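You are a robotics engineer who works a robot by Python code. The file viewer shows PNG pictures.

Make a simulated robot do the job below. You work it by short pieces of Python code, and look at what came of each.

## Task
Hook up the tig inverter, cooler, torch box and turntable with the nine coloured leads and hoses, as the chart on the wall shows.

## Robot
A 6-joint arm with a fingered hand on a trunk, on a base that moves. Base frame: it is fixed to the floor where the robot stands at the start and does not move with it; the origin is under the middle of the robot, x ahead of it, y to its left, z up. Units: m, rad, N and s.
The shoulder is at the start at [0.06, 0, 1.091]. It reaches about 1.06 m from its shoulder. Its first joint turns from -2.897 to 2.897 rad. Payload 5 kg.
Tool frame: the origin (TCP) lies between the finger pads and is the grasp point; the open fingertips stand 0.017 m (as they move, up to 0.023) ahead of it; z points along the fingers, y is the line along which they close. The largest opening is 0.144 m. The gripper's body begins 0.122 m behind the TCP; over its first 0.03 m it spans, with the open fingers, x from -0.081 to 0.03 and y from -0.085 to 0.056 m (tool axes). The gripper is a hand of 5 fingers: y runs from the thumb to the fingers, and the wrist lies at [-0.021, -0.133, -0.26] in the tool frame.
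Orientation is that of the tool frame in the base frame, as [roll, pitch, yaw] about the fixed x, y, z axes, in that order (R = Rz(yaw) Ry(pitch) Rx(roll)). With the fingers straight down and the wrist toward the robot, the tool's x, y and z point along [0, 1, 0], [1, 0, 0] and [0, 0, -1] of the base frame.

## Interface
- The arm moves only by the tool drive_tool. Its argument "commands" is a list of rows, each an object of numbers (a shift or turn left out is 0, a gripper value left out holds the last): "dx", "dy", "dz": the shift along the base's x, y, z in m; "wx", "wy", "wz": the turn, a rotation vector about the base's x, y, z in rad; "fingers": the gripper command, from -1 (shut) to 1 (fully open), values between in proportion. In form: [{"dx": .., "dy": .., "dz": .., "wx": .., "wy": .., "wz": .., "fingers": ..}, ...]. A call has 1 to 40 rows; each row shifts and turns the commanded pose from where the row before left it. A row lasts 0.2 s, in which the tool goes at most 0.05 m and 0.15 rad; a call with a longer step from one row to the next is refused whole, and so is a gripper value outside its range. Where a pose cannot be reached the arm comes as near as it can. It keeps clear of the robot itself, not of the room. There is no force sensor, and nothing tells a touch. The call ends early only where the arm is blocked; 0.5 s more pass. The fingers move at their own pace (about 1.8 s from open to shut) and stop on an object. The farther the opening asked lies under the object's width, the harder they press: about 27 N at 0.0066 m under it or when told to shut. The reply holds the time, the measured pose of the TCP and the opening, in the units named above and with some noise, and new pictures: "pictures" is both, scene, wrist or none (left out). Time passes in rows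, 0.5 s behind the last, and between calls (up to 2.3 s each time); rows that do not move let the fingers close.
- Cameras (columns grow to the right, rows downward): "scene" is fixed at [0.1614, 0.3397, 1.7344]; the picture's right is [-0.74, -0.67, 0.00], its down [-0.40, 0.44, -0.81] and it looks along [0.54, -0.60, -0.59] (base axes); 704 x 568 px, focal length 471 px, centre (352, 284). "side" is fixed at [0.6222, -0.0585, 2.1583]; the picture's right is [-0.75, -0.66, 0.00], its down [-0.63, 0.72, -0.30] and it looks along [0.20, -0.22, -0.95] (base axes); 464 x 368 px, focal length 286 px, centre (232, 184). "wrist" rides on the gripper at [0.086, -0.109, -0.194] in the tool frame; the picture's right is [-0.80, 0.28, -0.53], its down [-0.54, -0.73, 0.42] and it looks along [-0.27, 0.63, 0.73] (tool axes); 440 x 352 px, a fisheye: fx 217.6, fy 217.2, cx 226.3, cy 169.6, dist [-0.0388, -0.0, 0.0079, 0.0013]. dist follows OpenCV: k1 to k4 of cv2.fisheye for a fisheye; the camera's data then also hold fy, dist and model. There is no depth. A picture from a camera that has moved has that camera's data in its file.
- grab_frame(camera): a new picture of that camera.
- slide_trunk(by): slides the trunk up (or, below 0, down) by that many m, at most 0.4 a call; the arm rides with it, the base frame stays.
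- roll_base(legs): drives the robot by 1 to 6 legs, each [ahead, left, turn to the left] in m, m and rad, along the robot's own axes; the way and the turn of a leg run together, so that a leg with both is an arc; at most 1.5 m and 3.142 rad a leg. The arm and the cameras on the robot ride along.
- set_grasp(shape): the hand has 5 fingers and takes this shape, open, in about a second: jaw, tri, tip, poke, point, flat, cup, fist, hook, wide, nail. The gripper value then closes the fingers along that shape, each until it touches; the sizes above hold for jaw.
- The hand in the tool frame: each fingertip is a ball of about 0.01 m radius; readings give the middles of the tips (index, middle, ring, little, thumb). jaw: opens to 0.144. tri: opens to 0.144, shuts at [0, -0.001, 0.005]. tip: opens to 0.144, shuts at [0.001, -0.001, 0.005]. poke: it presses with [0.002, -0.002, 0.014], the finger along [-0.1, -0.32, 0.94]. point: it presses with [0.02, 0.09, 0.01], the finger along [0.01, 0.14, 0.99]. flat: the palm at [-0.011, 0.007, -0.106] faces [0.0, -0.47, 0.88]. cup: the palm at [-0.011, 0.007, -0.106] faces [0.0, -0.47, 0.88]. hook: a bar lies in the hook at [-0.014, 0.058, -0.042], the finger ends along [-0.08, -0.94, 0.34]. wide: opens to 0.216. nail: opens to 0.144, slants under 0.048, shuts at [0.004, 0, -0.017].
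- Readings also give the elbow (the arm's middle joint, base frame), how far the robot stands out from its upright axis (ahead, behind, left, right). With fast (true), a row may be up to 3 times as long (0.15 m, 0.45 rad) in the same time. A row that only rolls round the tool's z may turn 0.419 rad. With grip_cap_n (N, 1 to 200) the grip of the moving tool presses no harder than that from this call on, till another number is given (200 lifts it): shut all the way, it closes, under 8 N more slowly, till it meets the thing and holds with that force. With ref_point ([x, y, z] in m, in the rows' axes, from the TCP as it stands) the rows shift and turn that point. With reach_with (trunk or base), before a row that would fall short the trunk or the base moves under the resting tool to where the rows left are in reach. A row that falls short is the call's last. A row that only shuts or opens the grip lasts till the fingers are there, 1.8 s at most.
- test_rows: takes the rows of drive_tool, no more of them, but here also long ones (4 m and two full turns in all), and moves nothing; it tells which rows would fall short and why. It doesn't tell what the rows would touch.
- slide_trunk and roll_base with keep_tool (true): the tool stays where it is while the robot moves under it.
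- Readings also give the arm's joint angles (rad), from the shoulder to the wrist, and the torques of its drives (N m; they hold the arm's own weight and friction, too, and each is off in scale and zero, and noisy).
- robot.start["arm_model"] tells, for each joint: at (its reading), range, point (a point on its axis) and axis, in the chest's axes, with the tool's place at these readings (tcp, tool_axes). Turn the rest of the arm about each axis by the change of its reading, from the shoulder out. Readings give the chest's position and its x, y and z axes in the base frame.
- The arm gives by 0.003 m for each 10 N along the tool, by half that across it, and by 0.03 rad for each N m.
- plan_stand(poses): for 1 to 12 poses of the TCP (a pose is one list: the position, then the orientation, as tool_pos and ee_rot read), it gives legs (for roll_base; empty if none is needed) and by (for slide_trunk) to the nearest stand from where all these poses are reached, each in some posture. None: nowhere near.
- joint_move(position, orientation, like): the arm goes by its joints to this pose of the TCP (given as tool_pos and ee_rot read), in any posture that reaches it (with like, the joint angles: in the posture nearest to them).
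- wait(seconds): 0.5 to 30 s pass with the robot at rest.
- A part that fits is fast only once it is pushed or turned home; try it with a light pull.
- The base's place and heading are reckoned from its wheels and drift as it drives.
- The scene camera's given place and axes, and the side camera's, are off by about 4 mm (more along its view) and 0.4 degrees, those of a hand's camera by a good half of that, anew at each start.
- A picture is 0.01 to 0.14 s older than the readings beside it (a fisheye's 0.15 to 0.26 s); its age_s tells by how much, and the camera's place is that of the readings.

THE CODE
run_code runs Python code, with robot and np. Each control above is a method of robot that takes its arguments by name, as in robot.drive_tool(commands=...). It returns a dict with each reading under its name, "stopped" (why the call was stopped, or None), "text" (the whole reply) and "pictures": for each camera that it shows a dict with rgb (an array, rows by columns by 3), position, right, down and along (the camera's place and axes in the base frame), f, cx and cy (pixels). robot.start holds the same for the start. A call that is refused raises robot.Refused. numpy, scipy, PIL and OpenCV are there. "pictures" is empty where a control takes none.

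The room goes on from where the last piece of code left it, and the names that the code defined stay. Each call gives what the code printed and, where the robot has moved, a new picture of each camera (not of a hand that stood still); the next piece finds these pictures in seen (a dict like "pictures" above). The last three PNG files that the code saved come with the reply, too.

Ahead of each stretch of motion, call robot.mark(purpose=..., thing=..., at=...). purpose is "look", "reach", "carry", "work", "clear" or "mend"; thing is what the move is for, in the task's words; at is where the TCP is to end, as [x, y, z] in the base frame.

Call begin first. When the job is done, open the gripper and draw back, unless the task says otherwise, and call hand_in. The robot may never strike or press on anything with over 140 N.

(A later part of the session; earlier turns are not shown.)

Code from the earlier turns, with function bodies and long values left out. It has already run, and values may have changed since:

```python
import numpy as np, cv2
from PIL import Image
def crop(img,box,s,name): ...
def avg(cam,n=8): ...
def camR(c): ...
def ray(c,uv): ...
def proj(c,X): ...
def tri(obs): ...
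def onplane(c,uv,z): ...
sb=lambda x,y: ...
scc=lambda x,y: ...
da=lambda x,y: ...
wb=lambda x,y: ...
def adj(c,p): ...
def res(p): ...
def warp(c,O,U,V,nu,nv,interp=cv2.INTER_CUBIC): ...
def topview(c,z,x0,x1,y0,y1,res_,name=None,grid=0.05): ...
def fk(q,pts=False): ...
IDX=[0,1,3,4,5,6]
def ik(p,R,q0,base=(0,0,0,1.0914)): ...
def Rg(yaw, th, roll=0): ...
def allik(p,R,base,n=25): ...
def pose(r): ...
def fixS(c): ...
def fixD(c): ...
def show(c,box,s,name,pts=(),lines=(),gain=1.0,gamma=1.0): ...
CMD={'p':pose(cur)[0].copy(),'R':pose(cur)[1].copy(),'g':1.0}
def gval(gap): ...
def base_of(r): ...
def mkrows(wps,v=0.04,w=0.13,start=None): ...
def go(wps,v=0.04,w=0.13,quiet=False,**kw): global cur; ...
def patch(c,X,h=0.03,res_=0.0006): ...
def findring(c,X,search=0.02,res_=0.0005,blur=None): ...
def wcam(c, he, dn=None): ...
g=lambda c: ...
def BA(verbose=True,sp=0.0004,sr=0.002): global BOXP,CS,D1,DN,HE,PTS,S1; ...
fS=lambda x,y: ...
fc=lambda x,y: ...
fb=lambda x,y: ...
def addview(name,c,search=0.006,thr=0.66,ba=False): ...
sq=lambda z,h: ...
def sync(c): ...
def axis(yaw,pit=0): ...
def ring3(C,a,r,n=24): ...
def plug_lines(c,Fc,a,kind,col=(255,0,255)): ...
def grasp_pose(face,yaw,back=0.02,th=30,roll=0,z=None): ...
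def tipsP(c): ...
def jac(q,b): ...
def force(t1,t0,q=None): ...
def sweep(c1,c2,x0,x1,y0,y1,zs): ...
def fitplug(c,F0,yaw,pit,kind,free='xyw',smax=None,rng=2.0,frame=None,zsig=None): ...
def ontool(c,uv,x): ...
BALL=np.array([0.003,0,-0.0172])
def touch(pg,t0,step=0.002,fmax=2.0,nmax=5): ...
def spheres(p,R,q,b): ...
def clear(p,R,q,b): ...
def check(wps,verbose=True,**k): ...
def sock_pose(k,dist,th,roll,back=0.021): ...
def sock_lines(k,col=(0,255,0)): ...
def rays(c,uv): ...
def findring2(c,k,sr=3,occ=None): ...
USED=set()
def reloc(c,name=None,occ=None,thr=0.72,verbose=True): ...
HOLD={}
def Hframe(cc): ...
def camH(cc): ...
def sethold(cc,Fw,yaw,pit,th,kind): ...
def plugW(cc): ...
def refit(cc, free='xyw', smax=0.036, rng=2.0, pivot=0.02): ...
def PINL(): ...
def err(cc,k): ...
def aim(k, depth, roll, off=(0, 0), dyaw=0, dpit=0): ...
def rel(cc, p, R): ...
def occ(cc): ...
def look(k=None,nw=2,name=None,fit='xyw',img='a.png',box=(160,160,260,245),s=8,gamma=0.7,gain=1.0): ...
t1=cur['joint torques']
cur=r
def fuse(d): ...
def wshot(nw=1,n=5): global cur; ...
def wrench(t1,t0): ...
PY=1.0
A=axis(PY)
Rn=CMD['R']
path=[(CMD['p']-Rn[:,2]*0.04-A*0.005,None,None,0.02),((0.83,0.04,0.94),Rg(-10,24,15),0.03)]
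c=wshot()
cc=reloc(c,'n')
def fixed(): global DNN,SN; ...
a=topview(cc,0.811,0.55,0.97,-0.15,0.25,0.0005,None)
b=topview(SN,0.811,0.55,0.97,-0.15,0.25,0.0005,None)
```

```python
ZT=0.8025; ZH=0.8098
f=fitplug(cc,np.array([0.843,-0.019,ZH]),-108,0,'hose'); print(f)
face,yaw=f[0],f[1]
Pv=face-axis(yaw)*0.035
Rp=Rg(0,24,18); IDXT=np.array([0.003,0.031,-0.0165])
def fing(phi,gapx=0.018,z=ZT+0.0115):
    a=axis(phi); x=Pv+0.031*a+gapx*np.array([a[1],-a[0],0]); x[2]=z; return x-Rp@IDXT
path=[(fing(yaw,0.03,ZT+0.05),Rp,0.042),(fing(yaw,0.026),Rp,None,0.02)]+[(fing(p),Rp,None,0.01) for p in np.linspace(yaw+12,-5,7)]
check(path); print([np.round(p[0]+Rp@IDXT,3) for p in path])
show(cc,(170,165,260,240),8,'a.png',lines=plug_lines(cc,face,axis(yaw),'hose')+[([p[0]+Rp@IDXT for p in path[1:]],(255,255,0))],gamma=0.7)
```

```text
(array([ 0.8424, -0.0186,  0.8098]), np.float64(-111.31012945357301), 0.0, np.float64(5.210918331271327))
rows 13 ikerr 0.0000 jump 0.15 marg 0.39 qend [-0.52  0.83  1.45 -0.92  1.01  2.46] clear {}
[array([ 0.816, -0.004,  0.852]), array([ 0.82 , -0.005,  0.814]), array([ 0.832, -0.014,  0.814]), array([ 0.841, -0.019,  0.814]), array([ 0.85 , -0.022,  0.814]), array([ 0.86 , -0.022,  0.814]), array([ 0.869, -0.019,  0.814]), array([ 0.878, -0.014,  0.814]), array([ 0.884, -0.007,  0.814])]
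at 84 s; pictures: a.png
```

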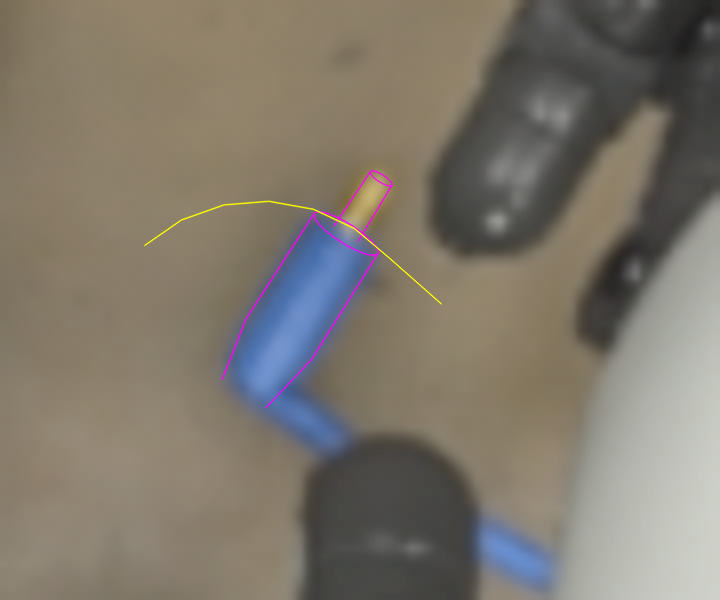

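```python
CMD['p']=cc['tp'].copy()
robot.mark(purpose='work',thing='blue hose plug, turn it toward the panel',at=path[-1][0].tolist())
go(path[:1]); tp,tR=pose(cur); print(np.array(cur['fingertips'])[[0,4]], tp+tR@np.array(cur['fingertips'][0]))
CMD['p']=CMD['p']+0.7*(tp-CMD['p']); t0=cur['joint torques']
go(path[1:]); print(force(cur['joint torques'],t0))
c=wshot(); cc=reloc(c,'o')
show(cc,(150,150,280,260),7,'a.png',pts=tipsP(c),gamma=0.7)
```

```text
t85.4 tcp [0.8204 0.0292 0.8462] err mm [ 0.6 -1.3 -0.4] rot [-0.1 -0.   0.1] gap 0.0406 q [-0.59  0.63  1.68 -0.93  1.01  2.54]
[[ 0.0034  0.0316 -0.0166]
 [ 0.0021 -0.034  -0.0182]] [ 0.8168 -0.006   0.8522]
t87.7 tcp [0.8891 0.0267 0.8082] err mm [ 0.7 -1.2  0.1] rot [-0.2  0.3 -0. ] gap 0.0406 q [-0.52  0.83  1.44 -0.92  1.02  2.45]
[ 4.8  2.8 -8.6]
reloc [-0.  -0.4  0.3 -0.1  0.1  1.4] RETURN:0.88(-0.0,-0.0) FLOW:0.92(-0.0,0.0) COLD:0.79(0.0,0.0) WARM:0.72(-0.1,0.1) SWITCH:0.92(0.1,0.0)
at 88 s; pictures: scene, wrist, side, a.png
```

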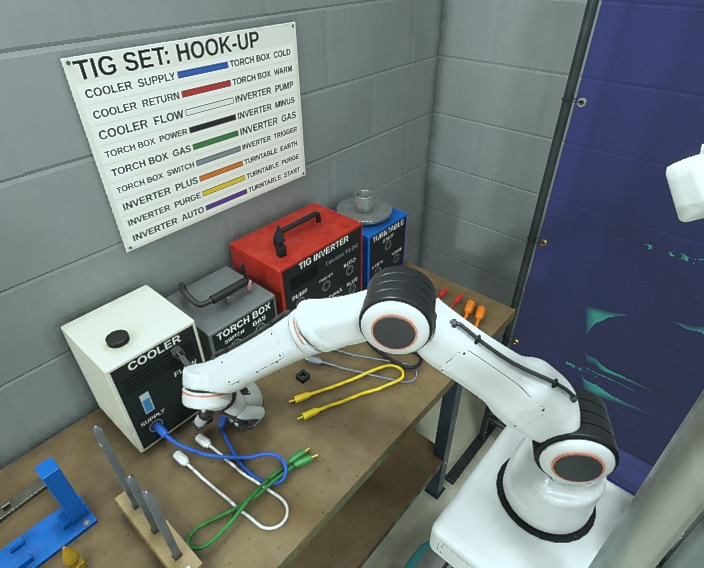

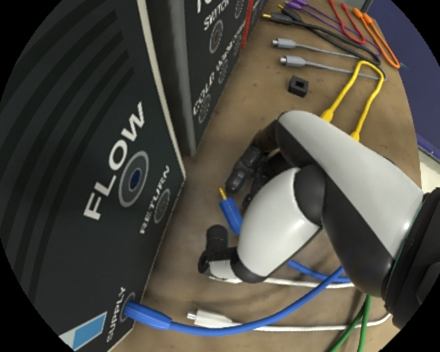

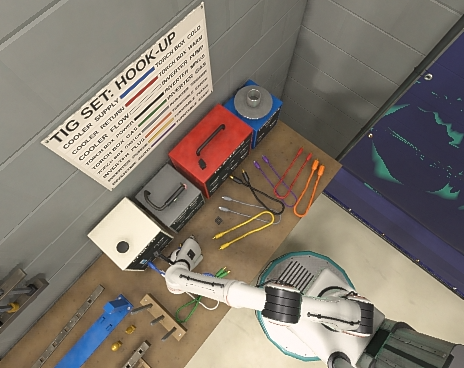

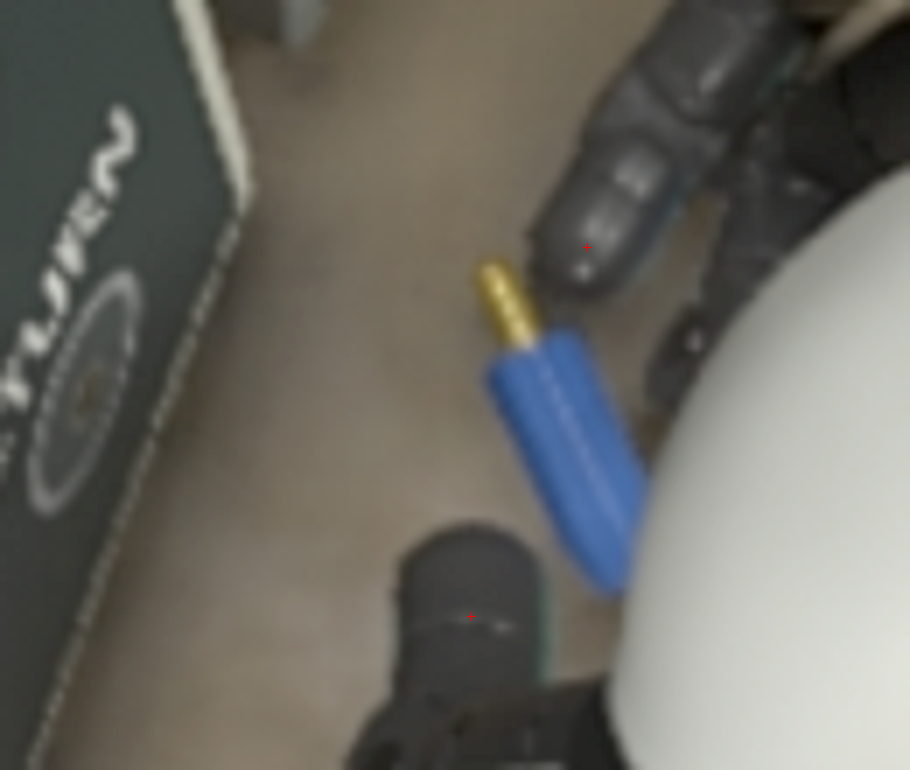

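```python
def guess(c,tip,rear,z,pin):
    T=onplane(c,tip,z); B=onplane(c,rear,z); yaw=np.degrees(np.arctan2(*(T-B)[[1,0]])); return T-axis(yaw)*pin,yaw
z7=lambda x,y:(150+x/7,150+y/7)
F_,y_=guess(cc,z7(490,262),z7(630,570),ZH,0.015); f=fitplug(cc,F_,y_,0,'hose'); print(f)
face,yaw=f[0],f[1]; ix=cc['tp']+cc['tR']@cc['tips'][0]; print('index',ix,'rear',face-axis(yaw)*0.042)
go([(CMD['p']+[0.007,0.008,0],None,None,0.008),(CMD['p']+[0.010,0.022,0],None,None,0.008)])
c=wshot(); cc=reloc(c)
show(cc,(150,150,280,260),7,'a.png',pts=tipsP(c),gamma=0.7)
```

```text
(array([0.888 , 0.0088, 0.8098]), np.float64(-48.54495304153218), 0.0, np.float64(4.891999053197871))
index [ 0.8852 -0.0091  0.815 ] rear [0.8602 0.0403 0.8098]
t89.5 tcp [0.8985 0.0482 0.8102] err mm [ 0.1 -1.7  2.1] rot [-0.2  0.2  0. ] gap 0.0406 q [-0.55  0.87  1.35 -0.92  1.08  2.42]
reloc [ 0.1  0.1 -0.2  0.   0.8  1.5] RETURN:0.79(-0.1,-0.0) FLOW:0.96(-0.0,0.0) SWITCH:0.86(0.1,-0.0)
at 90 s; pictures: scene, wrist, side, a.png
```

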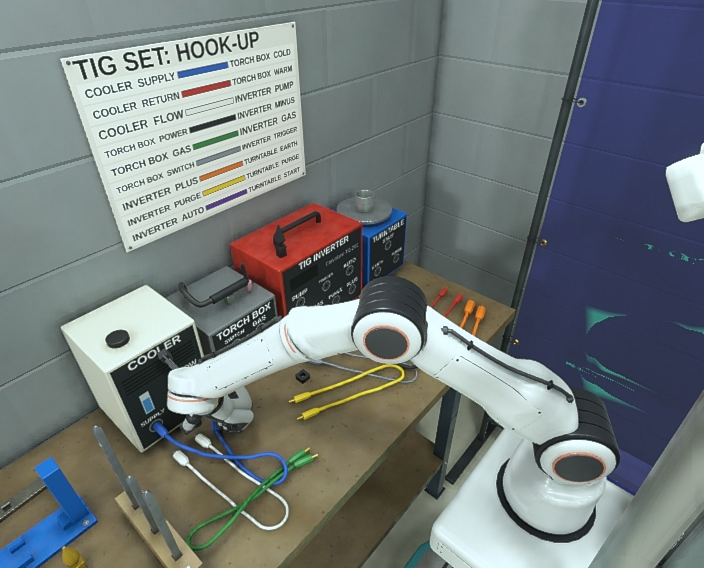

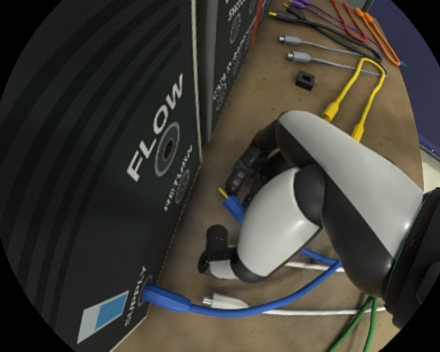

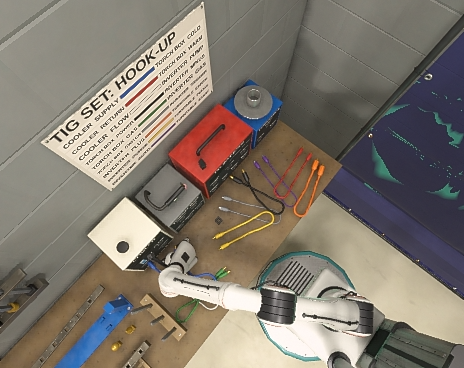

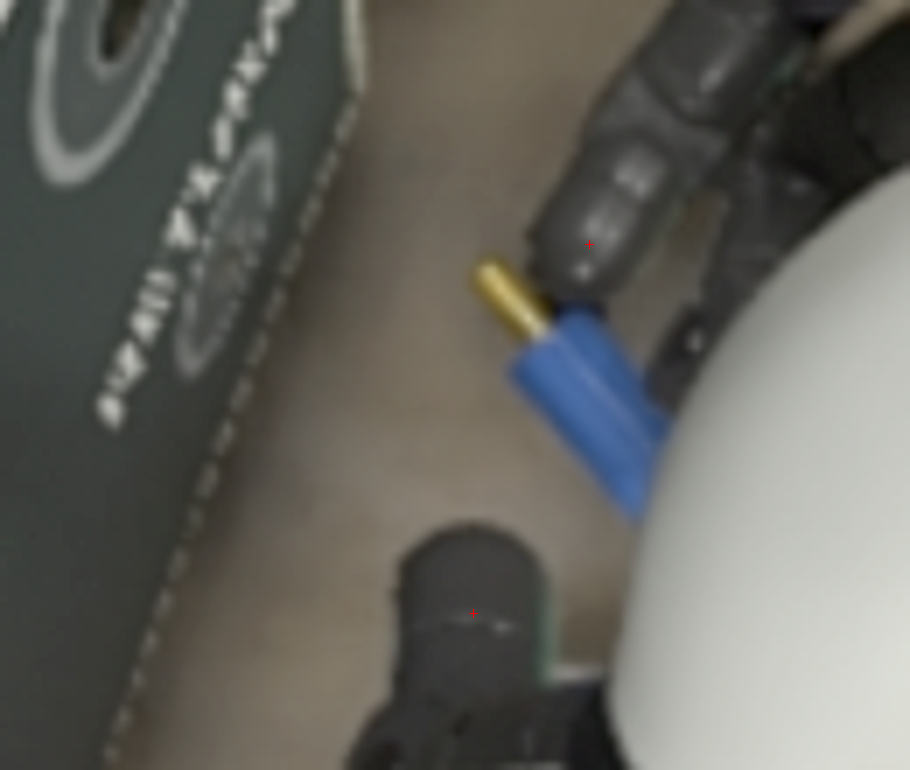

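```python
F_,y_=guess(cc,z7(482,265),z7(640,460),ZH,0.015); f=fitplug(cc,F_,y_,0,'hose',smax=0.025); print(f)
face,yaw=f[0],f[1]
for hy,th in [(-10,24),(-15,24),(-20,27),(-25,28)]:
    g=face-axis(yaw)*0.022; g[2]=0.811; R=Rg(hy,th); print(hy,th,g,end=' '); check([(g-R@BALL+[0,0,0.012],R),(g-R@BALL,R)])
fixed()
a=topview(cc,0.811,0.78,0.95,-0.03,0.17,0.0003,None,0.02); b=topview(SN,0.811,0.78,0.95,-0.03,0.17,0.0003,None,0.02)
Image.fromarray(np.hstack([a,b])).save('a.png')
```

```text
(array([0.8969, 0.0302, 0.8098]), np.float64(-29.811628579873073), 0.0, np.float64(4.839563160973933))
-10 24 [0.8778 0.0411 0.811 ] rows 4 ikerr 0.0000 jump 0.20 marg 0.58 qend [-0.64  1.12  1.02 -1.21  1.63  2.34] clear {'w1-file': 17, 'cam-cool': 17, 'w2-file': 19}
-15 24 [0.8778 0.0411 0.811 ] rows 5 ikerr 0.0000 jump 0.19 marg 0.57 qend [-0.64  1.17  0.92 -1.22  1.74  2.31] clear {'w1-file': 6, 'cam-cool': 7, 'w2-file': 8}
-20 27 [0.8778 0.0411 0.811 ] rows 5 ikerr 0.0000 jump 0.22 marg 0.55 qend [-0.65  1.22  0.84 -1.26  1.83  2.36] clear {'w1-file': -5, 'w2-file': -3, 'cam-cool': 8}
-25 28 [0.8778 0.0411 0.811 ] rows 6 ikerr 0.0000 jump 0.22 marg 0.54 qend [-0.65  1.3   0.7  -1.3   1.96  2.32] clear {'w1-file': -13, 'w2-file': -10, 'cam-cool': 1, 'fore-file': 29}
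at 90 s; pictures: a.png
```

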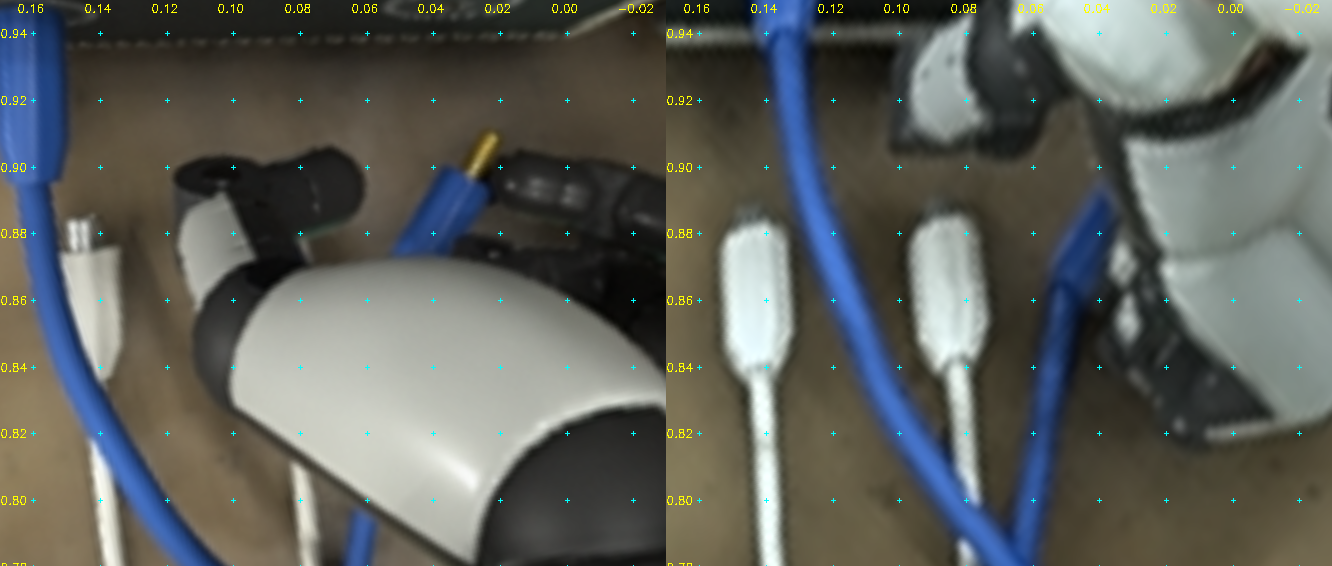

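```python
ZB=0.8118
def gpose(face,yaw,hy=None,th=24,back=0.022,roll=0,zb=None):
    g=np.array(face)-axis(yaw)*back; g[2]=ZB if zb is None else zb; R=Rg(yaw if hy is None else hy,th,roll); return g-R@BALL,R
pg,Rp=gpose(face,yaw,-12)
robot.mark(purpose='reach',thing='second blue hose plug',at=pg.tolist())
CMD['p']=cc['tp'].copy()
go([(CMD['p']+[-0.003,-0.003,0.014],None,None),(pg+[0,0,0.018],Rp,0.028),(pg+[0,0,0.006],Rp,None,0.012)])
c=wshot(); cc=reloc(c); f=fitplug(cc,face,yaw,0,'hose',smax=0.03); print(f,cc['tp']-pg)
show(cc,(165,165,265,255),8,'a.png',pts=tipsP(c),lines=plug_lines(cc,f[0],axis(f[1]),'hose'),gamma=0.7)
```

```text
t91.4 tcp [0.8825 0.0413 0.8038] err mm [0.5 1.1 2.9] rot [0.  0.2 0.2] gap 0.028 q [-0.65  1.12  0.98 -1.21  1.69  2.31]
reloc [-0.6  0.2 -0.5 -0.2  0.1  1. ] RETURN:0.85(-0.2,-0.1) FLOW:0.95(-0.0,-0.0) SWITCH:0.74(0.1,-0.0)
(array([0.8968, 0.0289, 0.8098]), np.float64(-31.650513357760765), 0.0, np.float64(4.507917032788423)) [-0.0006  0.0007  0.0077]
at 92 s; pictures: scene, wrist, side, a.png
```

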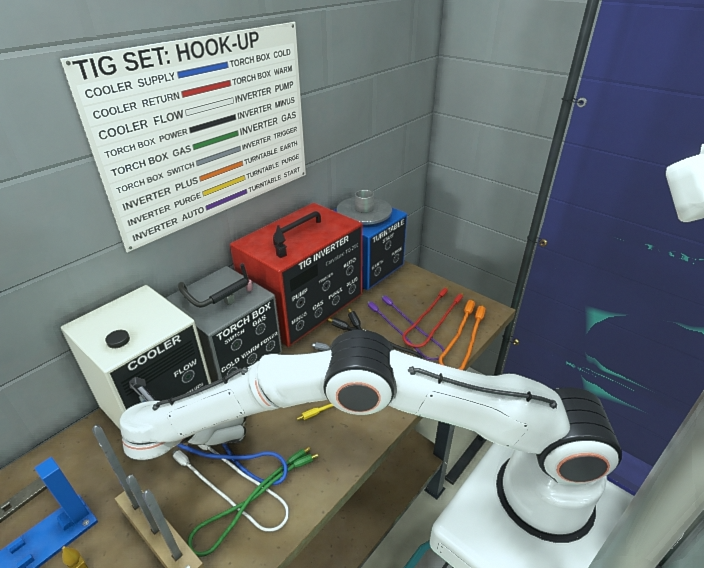

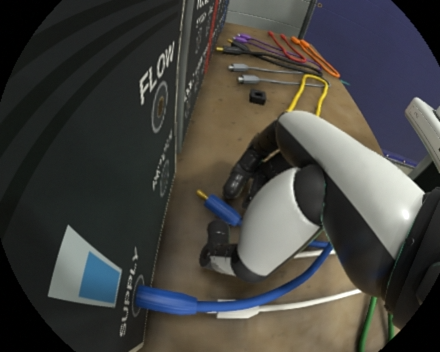

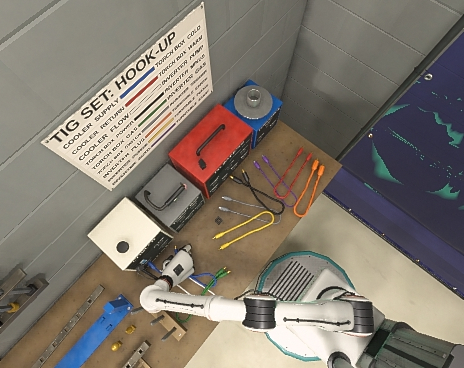

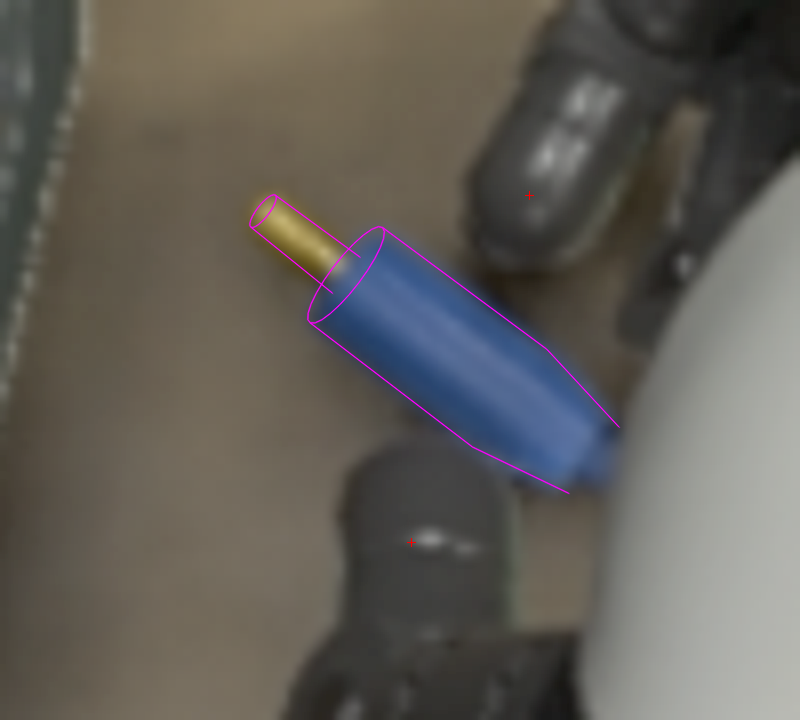

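```python
def grab(cc,face,yaw,hy=None,th=24,back=0.021,kind='hose',zb=None,caps=(6,20),smax=0.034,roll=0,img='a.png',gamma=0.7):
    pg,Rp=gpose(face,yaw,hy,th,back,roll,zb); t0=cc['tq']
    go([rel(cc,pg,Rp)+(None,0.004)],quiet=True); tp,tR=pose(cur); print('down',force(cur['joint torques'],t0),'ball',tp+tR@BALL)
    go([(None,None,-1)],grip_cap_n=caps[0],quiet=True); robot.wait(seconds=0.5)
    c=wshot(); c1=reloc(c,verbose=False)
    hyaw=yaw if hy is None else hy; g=c1['tp']+c1['tR']@c['tips'][[0,4]].mean(0); g[2]=face[2]
    best=max([fitplug(c1,g+axis(w)*back,w,0,kind,smax=smax,rng=2.5) for w in {yaw,hyaw,(yaw+hyaw)/2}],key=lambda f:f[3])
    sethold(c1,best[0],best[1],0,th,kind); print('closed gap',c['gap'],'F',np.round(HOLD['F']*1e3,1),'yaw %.1f pit %.1f'%(HOLD['yaw'],HOLD['pit']),'score %.2f'%best[3],'tipsmid H',np.round(Rg(0,th)@c['tips'][[0,4]].mean(0)*1e3,1))
    a=show(c1,(165,165,265,255),7,img,lines=plug_lines(c1,*plugW(c1),kind),gamma=gamma)
    return c1,a
c1,a=grab(cc,f[0],f[1],-12,back=0.020)
robot.mark(purpose='carry',thing='blue hose plug to torch box COLD',at=[0.92,-0.063,0.845])
go([(None,None,-1)],grip_cap_n=20,quiet=True)
go([(CMD['p']+[0,0,0.01],None,None,0.008),(CMD['p']+[-0.005,-0.005,0.025],None,None,0.015)])
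cc=look(nw=1,img=None,box=(165,165,265,255),s=7)
Image.fromarray(np.hstack([a,cc['im']])).save('a.png')
```

```text
down [1.3 1.1 2.4] ball [0.882  0.0403 0.8139]
closed gap 0.0109 F [14.1 -0.6 14.9] yaw -7.3 pit -0.0 score 4.21 tipsmid H [-4.2  3.4 17.2]
t97.7 tcp [0.8814 0.0328 0.8189] err mm [1.8 0.  0.8] rot [-0.   0.1  0.2] gap 0.0088 q [-0.64  1.08  1.02 -1.22  1.69  2.31]
rings 3 corr [-0.6 -0.1  0.2] gap 0.0088 hold face [14.4 -0.4 14.9] yaw -8.7 pit -0.0 grip [-5.3  2.7 14.9] score 4.47
at 98 s; pictures: scene, wrist, side, a.png
```

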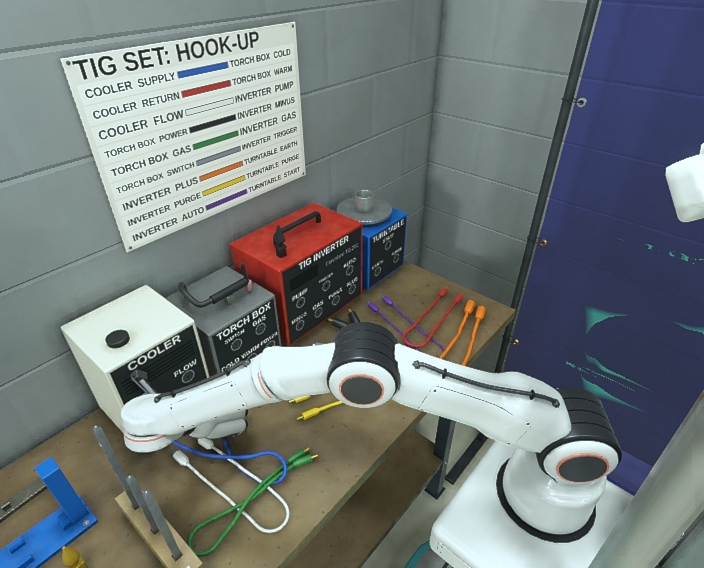

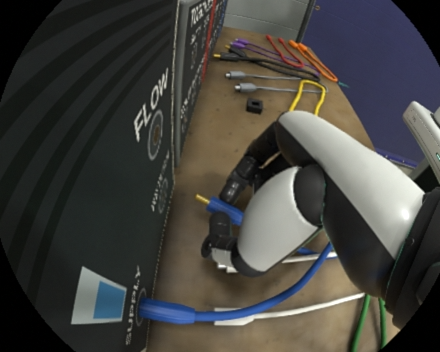

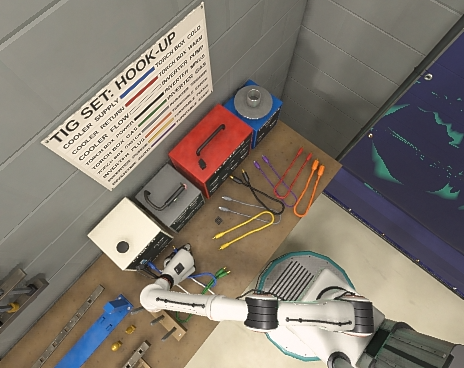

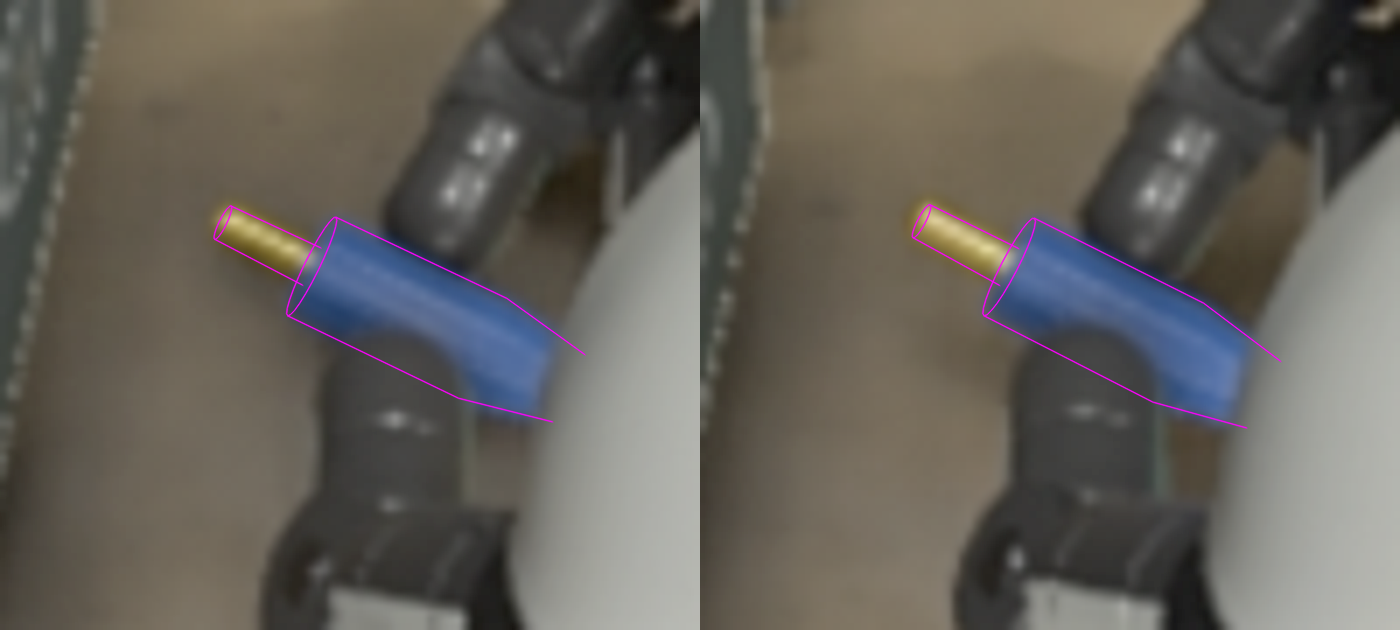

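```python
def approach(k,roll,via=(),name=None,v=0.03,d0=-0.022,**kw):
    global cc
    path=list(via)+[rel(cc,*aim(k,d0,roll))+(None,0.02)]
    if not check(path+[rel(cc,*aim(k,PINL(),roll))]): raise RuntimeError('check')
    go(path,v=v,quiet=True)
    cc=look(k,nw=1,name=name,img=None,**kw); a=cc['im']
    go([rel(cc,*aim(k,-0.004,roll))+(None,0.01)],quiet=True)
    cc=look(k,nw=1,img=None,**kw)
    Image.fromarray(np.hstack([a,cc['im']])).save('a.png')
p1,R1=rel(cc,*aim('COLD',-0.028,12))
approach('COLD',12,via=[(p1+[-0.003,0.045,-0.005],R1)],name='p',s=7)
```

```text
rows 8 ikerr 0.0000 jump 0.23 marg 0.54 qend [-0.39  0.72  1.56 -1.06  0.89  2.34] clear {'cam-cool': 19, 'knuckle-torch': 23}
rings 11 corr [ 0.  -0.2  0.6] gap 0.0081 hold face [14.8  0.6 14.9] yaw -12.7 pit -0.0 grip [-4.7  5.  14.9] score 4.74
COLD tip depth -22.7 left 1.8 up -0.9 mm | yaw -4.2 pit -0.9 | face gap 37.7
rings 9 corr [ 0.4 -0.3  0.5] gap 0.0076 hold face [15.   0.4 14.9] yaw -14.0 pit -0.0 grip [-4.4  5.2 14.9] score 5.03
COLD tip depth -3.1 left -1.3 up 1.3 mm | yaw -1.3 pit -0.2 | face gap 18.1
at 103 s; pictures: scene, wrist, side, a.png
```

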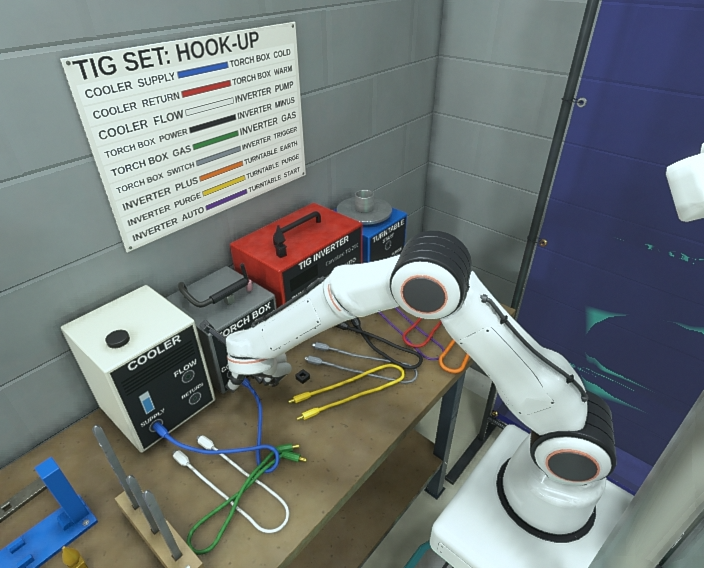

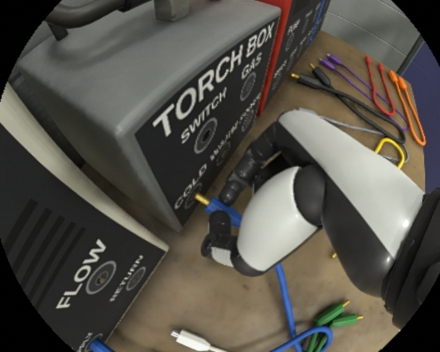

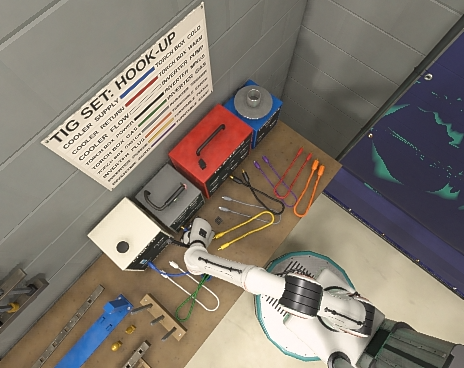

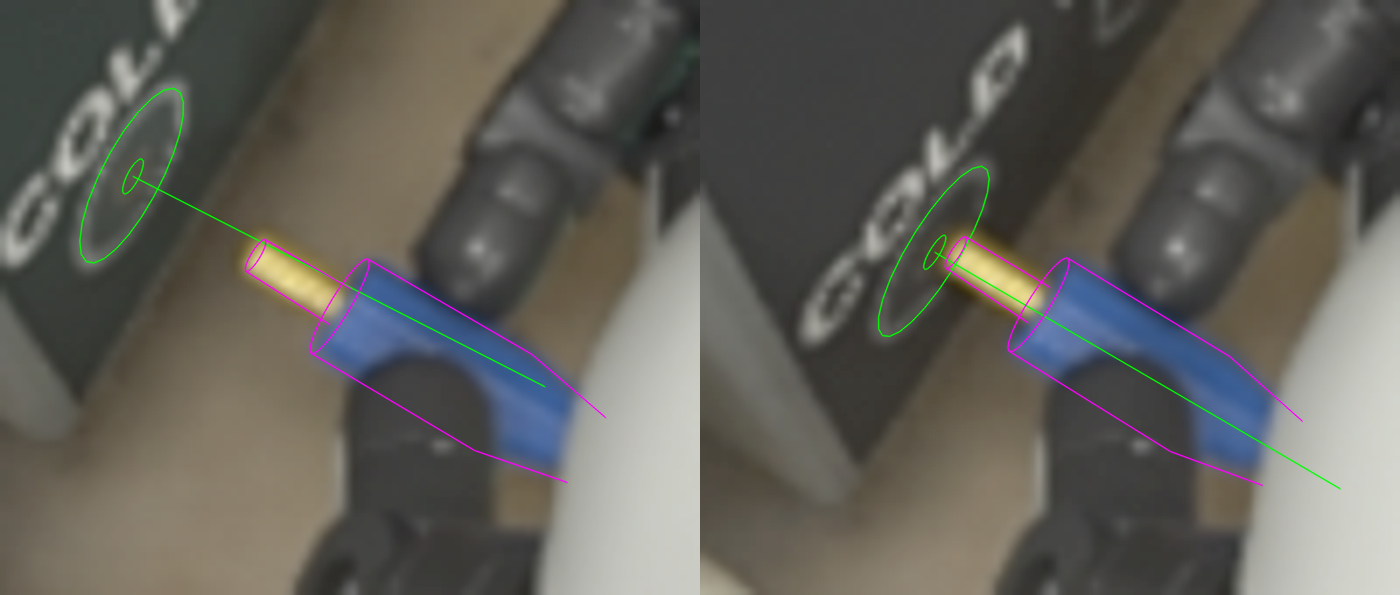

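```python
def scenecheck(cc,k,name='b.png',h=22,s=16):
    fixed(); Fw,Aw=plugW(cc); u=proj(SN,Fw-0.02*Aw); v=proj(DNN,Fw-0.02*Aw)
    a=show(SN,(u[0]-h,u[1]-h,u[0]+h,u[1]+h),s,None,lines=plug_lines(SN,Fw,Aw,HOLD['kind']),gamma=0.7)
    b=show(SN,(u[0]-h,u[1]-h,u[0]+h,u[1]+h),s,None,gamma=0.7)
    Image.fromarray(np.hstack([a,b])).save(name)
scenecheck(cc,'COLD'); print(cc['tips'][[0,4]])
show(cc,(185,182,250,235),14,'a.png',gamma=0.7)
```

```text
[[ 0.0057  0.0131 -0.0162]
 [ 0.0049 -0.0173 -0.0187]]
at 104 s; pictures: b.png, a.png
```

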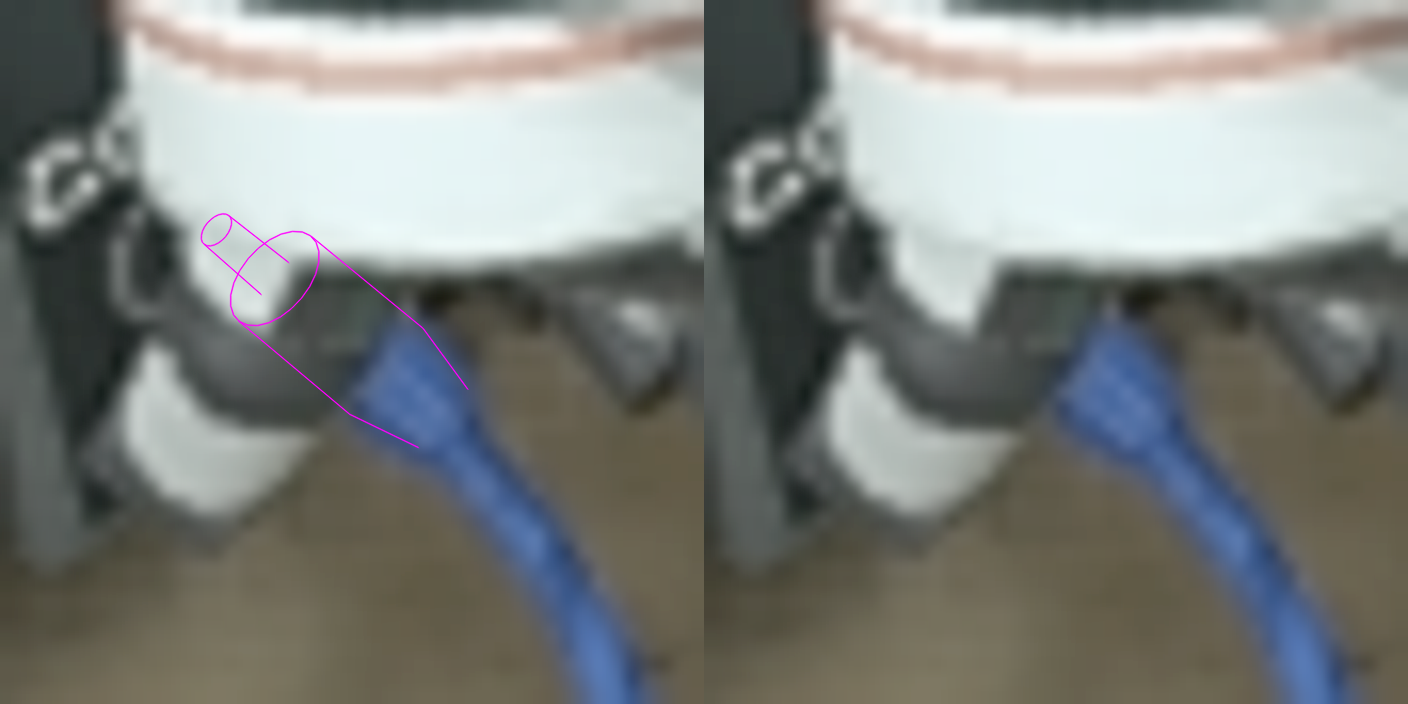

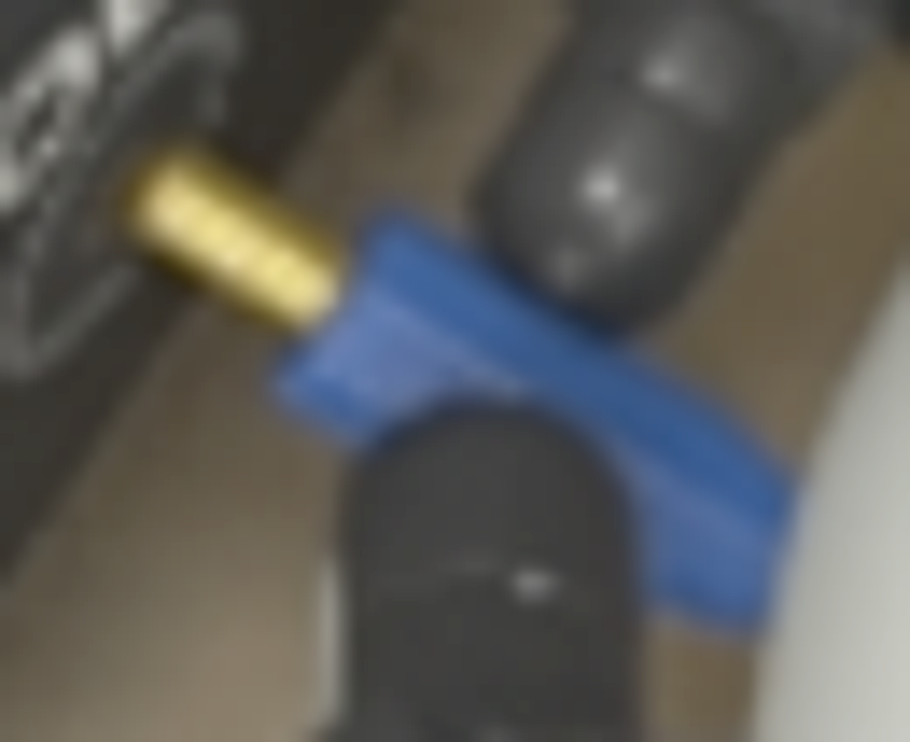

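```python
HOLD['pit']=5.0; HOLD['F']=HOLD['F']+[0,0,-0.001]; HOLD['yaw']=-11.5; refit(cc); err(cc,'COLD')
def enter(k,roll,off=(0,0),depth=0.005):
    global cc,TQ
    robot.mark(purpose='work',thing='plug into '+k,at=aim(k,PINL(),roll)[0].tolist())
    go([rel(cc,*aim(k,-0.0015,roll,off))+(None,0.004)],quiet=True); TQ=np.array(cur['joint torques'])
    go([(CMD['p']+A*(depth+0.0015),None,None,0.0035)],quiet=True); print('force',force(cur['joint torques'],TQ))
    cc=look(k,nw=1,fit=None); print('force',force(cc['tq'],TQ))
enter('COLD',12)
```

```text
hold face [15.1 -0.1 13.9] yaw -11.4 pit 5.0 grip [-4.4  3.8 12.2] score 5.03
COLD tip depth -2.9 left -1.2 up 1.6 mm | yaw 0.2 pit 5.3 | face gap 17.8
force [-4.2  0.2 -1. ]
rings 6 corr [ 0.3 -0.3  0.3] gap 0.0071 COLD tip depth 1.8 left -1.3 up -0.9 mm | yaw 0.0 pit 0.1 | face gap 13.2
force [-4.6 -0.  -0.7]
at 108 s; pictures: scene, wrist, side, a.png
```

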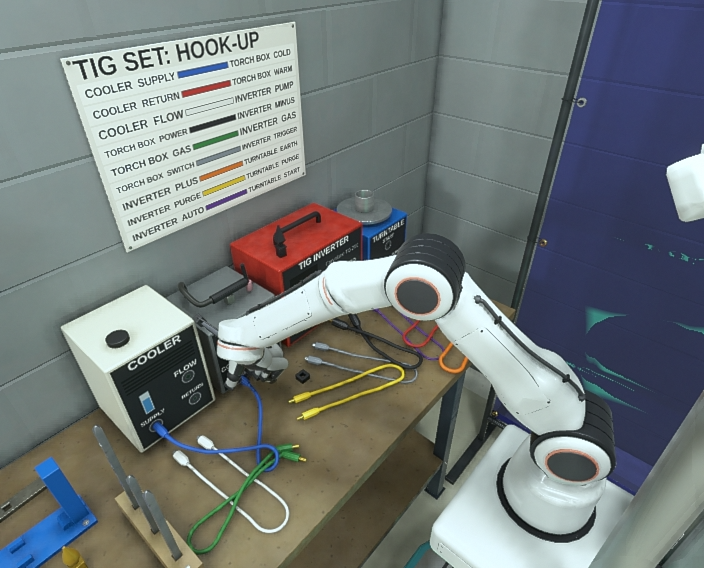

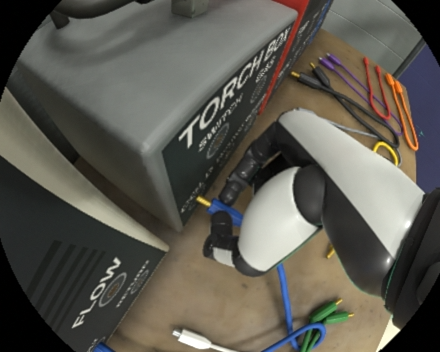

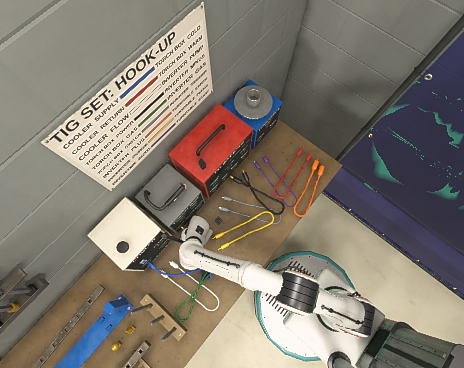

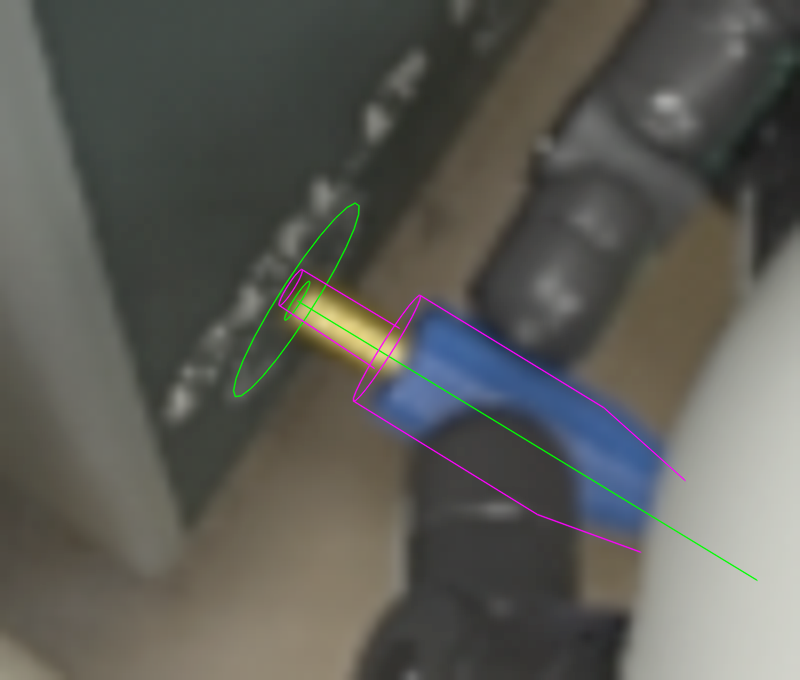

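```python
def retry(k,dz,dl=0,back=0.006,fw=0.007):
    global cc,TQ
    v=cc['position']-PTS[k]; v-=A*(v@A); v/=v[2]; L=np.array([-A[1],A[0],0])
    p0=CMD['p'].copy(); sh=v*dz+L*dl
    go([(p0-A*back,None,None,0.006),(p0-A*back+sh,None,None)],quiet=True); TQ=np.array(cur['joint torques'])
    go([(p0-A*back+sh+A*fw,None,None,0.0035)],quiet=True)
    cc=look(k,nw=1,fit=None); print('force',force(cc['tq'],TQ))
retry('COLD',0.0028,0,0.006,0.006)
```

```text
rings 5 corr [-0.2  0.5  0.3] gap 0.0061 COLD tip depth 3.0 left -0.5 up 1.0 mm | yaw -0.1 pit -0.1 | face gap 12.0
force [-3.2 -0.7 -1.3]
at 113 s; pictures: scene, wrist, side, a.png
```

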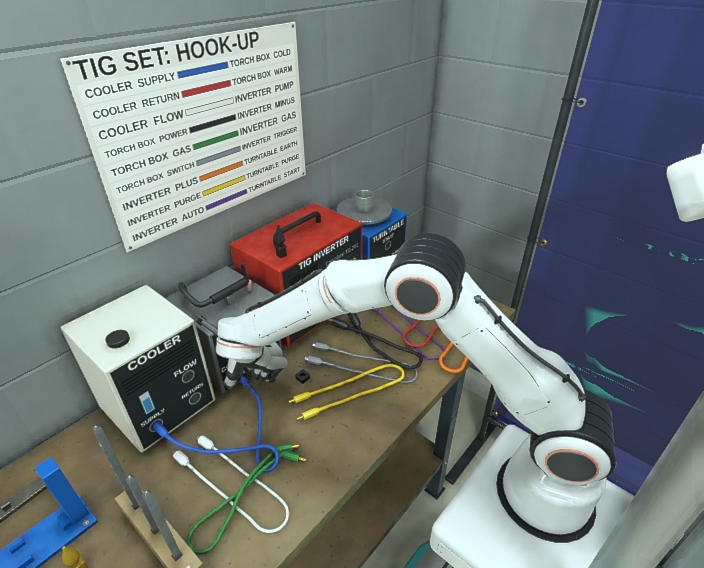

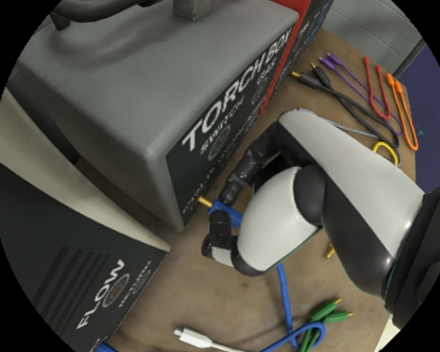

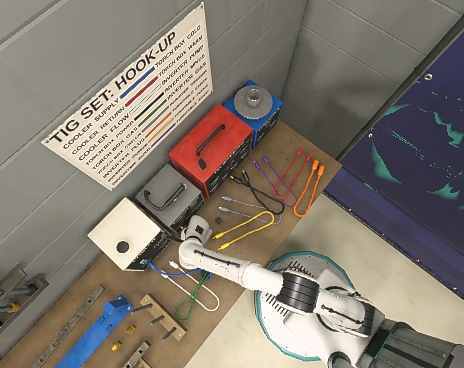

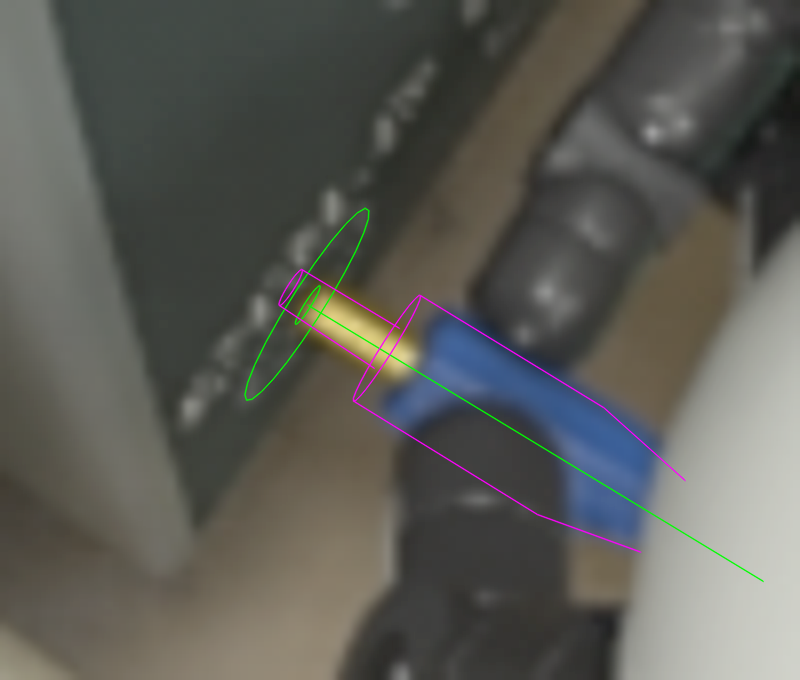

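```python
robot.mark(purpose='mend',thing='blue hose plug, set down and grip deeper',at=[0.875,-0.063,0.80])
g=np.array([0.868,-0.063,0.8175]); R=Rg(8,24,-2.5)
p1,R1=rel(cc,g-R@BALL,R)
go([(CMD['p']-A*0.012,None,None,0.012),(p1+[0,0,0.012],R1,None,0.025),(p1,R1,None,0.012)],grip_cap_n=8)
go([(None,None,0.028)],quiet=True)
c=wshot(); cc=reloc(c)
g=cc['tp']+cc['tR']@BALL; g[2]=ZH
f=max([fitplug(cc,g+axis(w)*0.018,w,0,'hose',smax=0.032,rng=3.5) for w in (-10,0,10)],key=lambda f:f[3]); print(f)
show(cc,(165,165,265,255),8,'a.png',pts=tipsP(c),lines=plug_lines(cc,f[0],axis(f[1]),'hose'),gamma=0.7)
```

```text
t115.1 tcp [ 0.8739 -0.0626  0.8017] err mm [0.6 0.9 0.8] rot [-0.  -0.  -0.1] gap 0.0062 q [-0.52  0.81  1.6  -1.35  1.14  2.51]
reloc [ 0.4 -0.  -0.1  0.2  1.4 -1. ] RETURN:0.94(0.0,0.0) FLOW:0.96(0.0,-0.0) COLD:0.96(-0.0,-0.0) WARM:0.93(-0.0,0.1) POWER:0.84(-0.1,0.0) SWITCH:0.96(0.0,-0.0) TGAS:0.94(0.0,-0.1) MINUS:0.79(-0.1,0.0) IGAS:0.74(-0.0,0.1) PUMP:0.81(-0.1,-0.1) TRIGGER:0.89(0.0,-0.0) AUTO:0.81(-0.0,0.0)
Traceback (most recent call last):
  File "code53", line 9, in <module>
    f=max([fitplug(cc,g+axis(w)*0.018,w,0,'hose',smax=0.032,rng=3.5) for w in (-10,0,10)],key=lambda f:f[3]); print(f)
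           ~~~~~~~^^^^^^^^^^^^^^^^^^^^^^^^^^^^^^^^^^^^^^^^^^^^^^^^^^
  File "code29", line 32, in fitplug
    return unp(best.x)+(-best.fun,)
               ^^^^^^
AttributeError: 'NoneType' object has no attribute 'x'
at 117 s; pictures: scene, wrist, side
```

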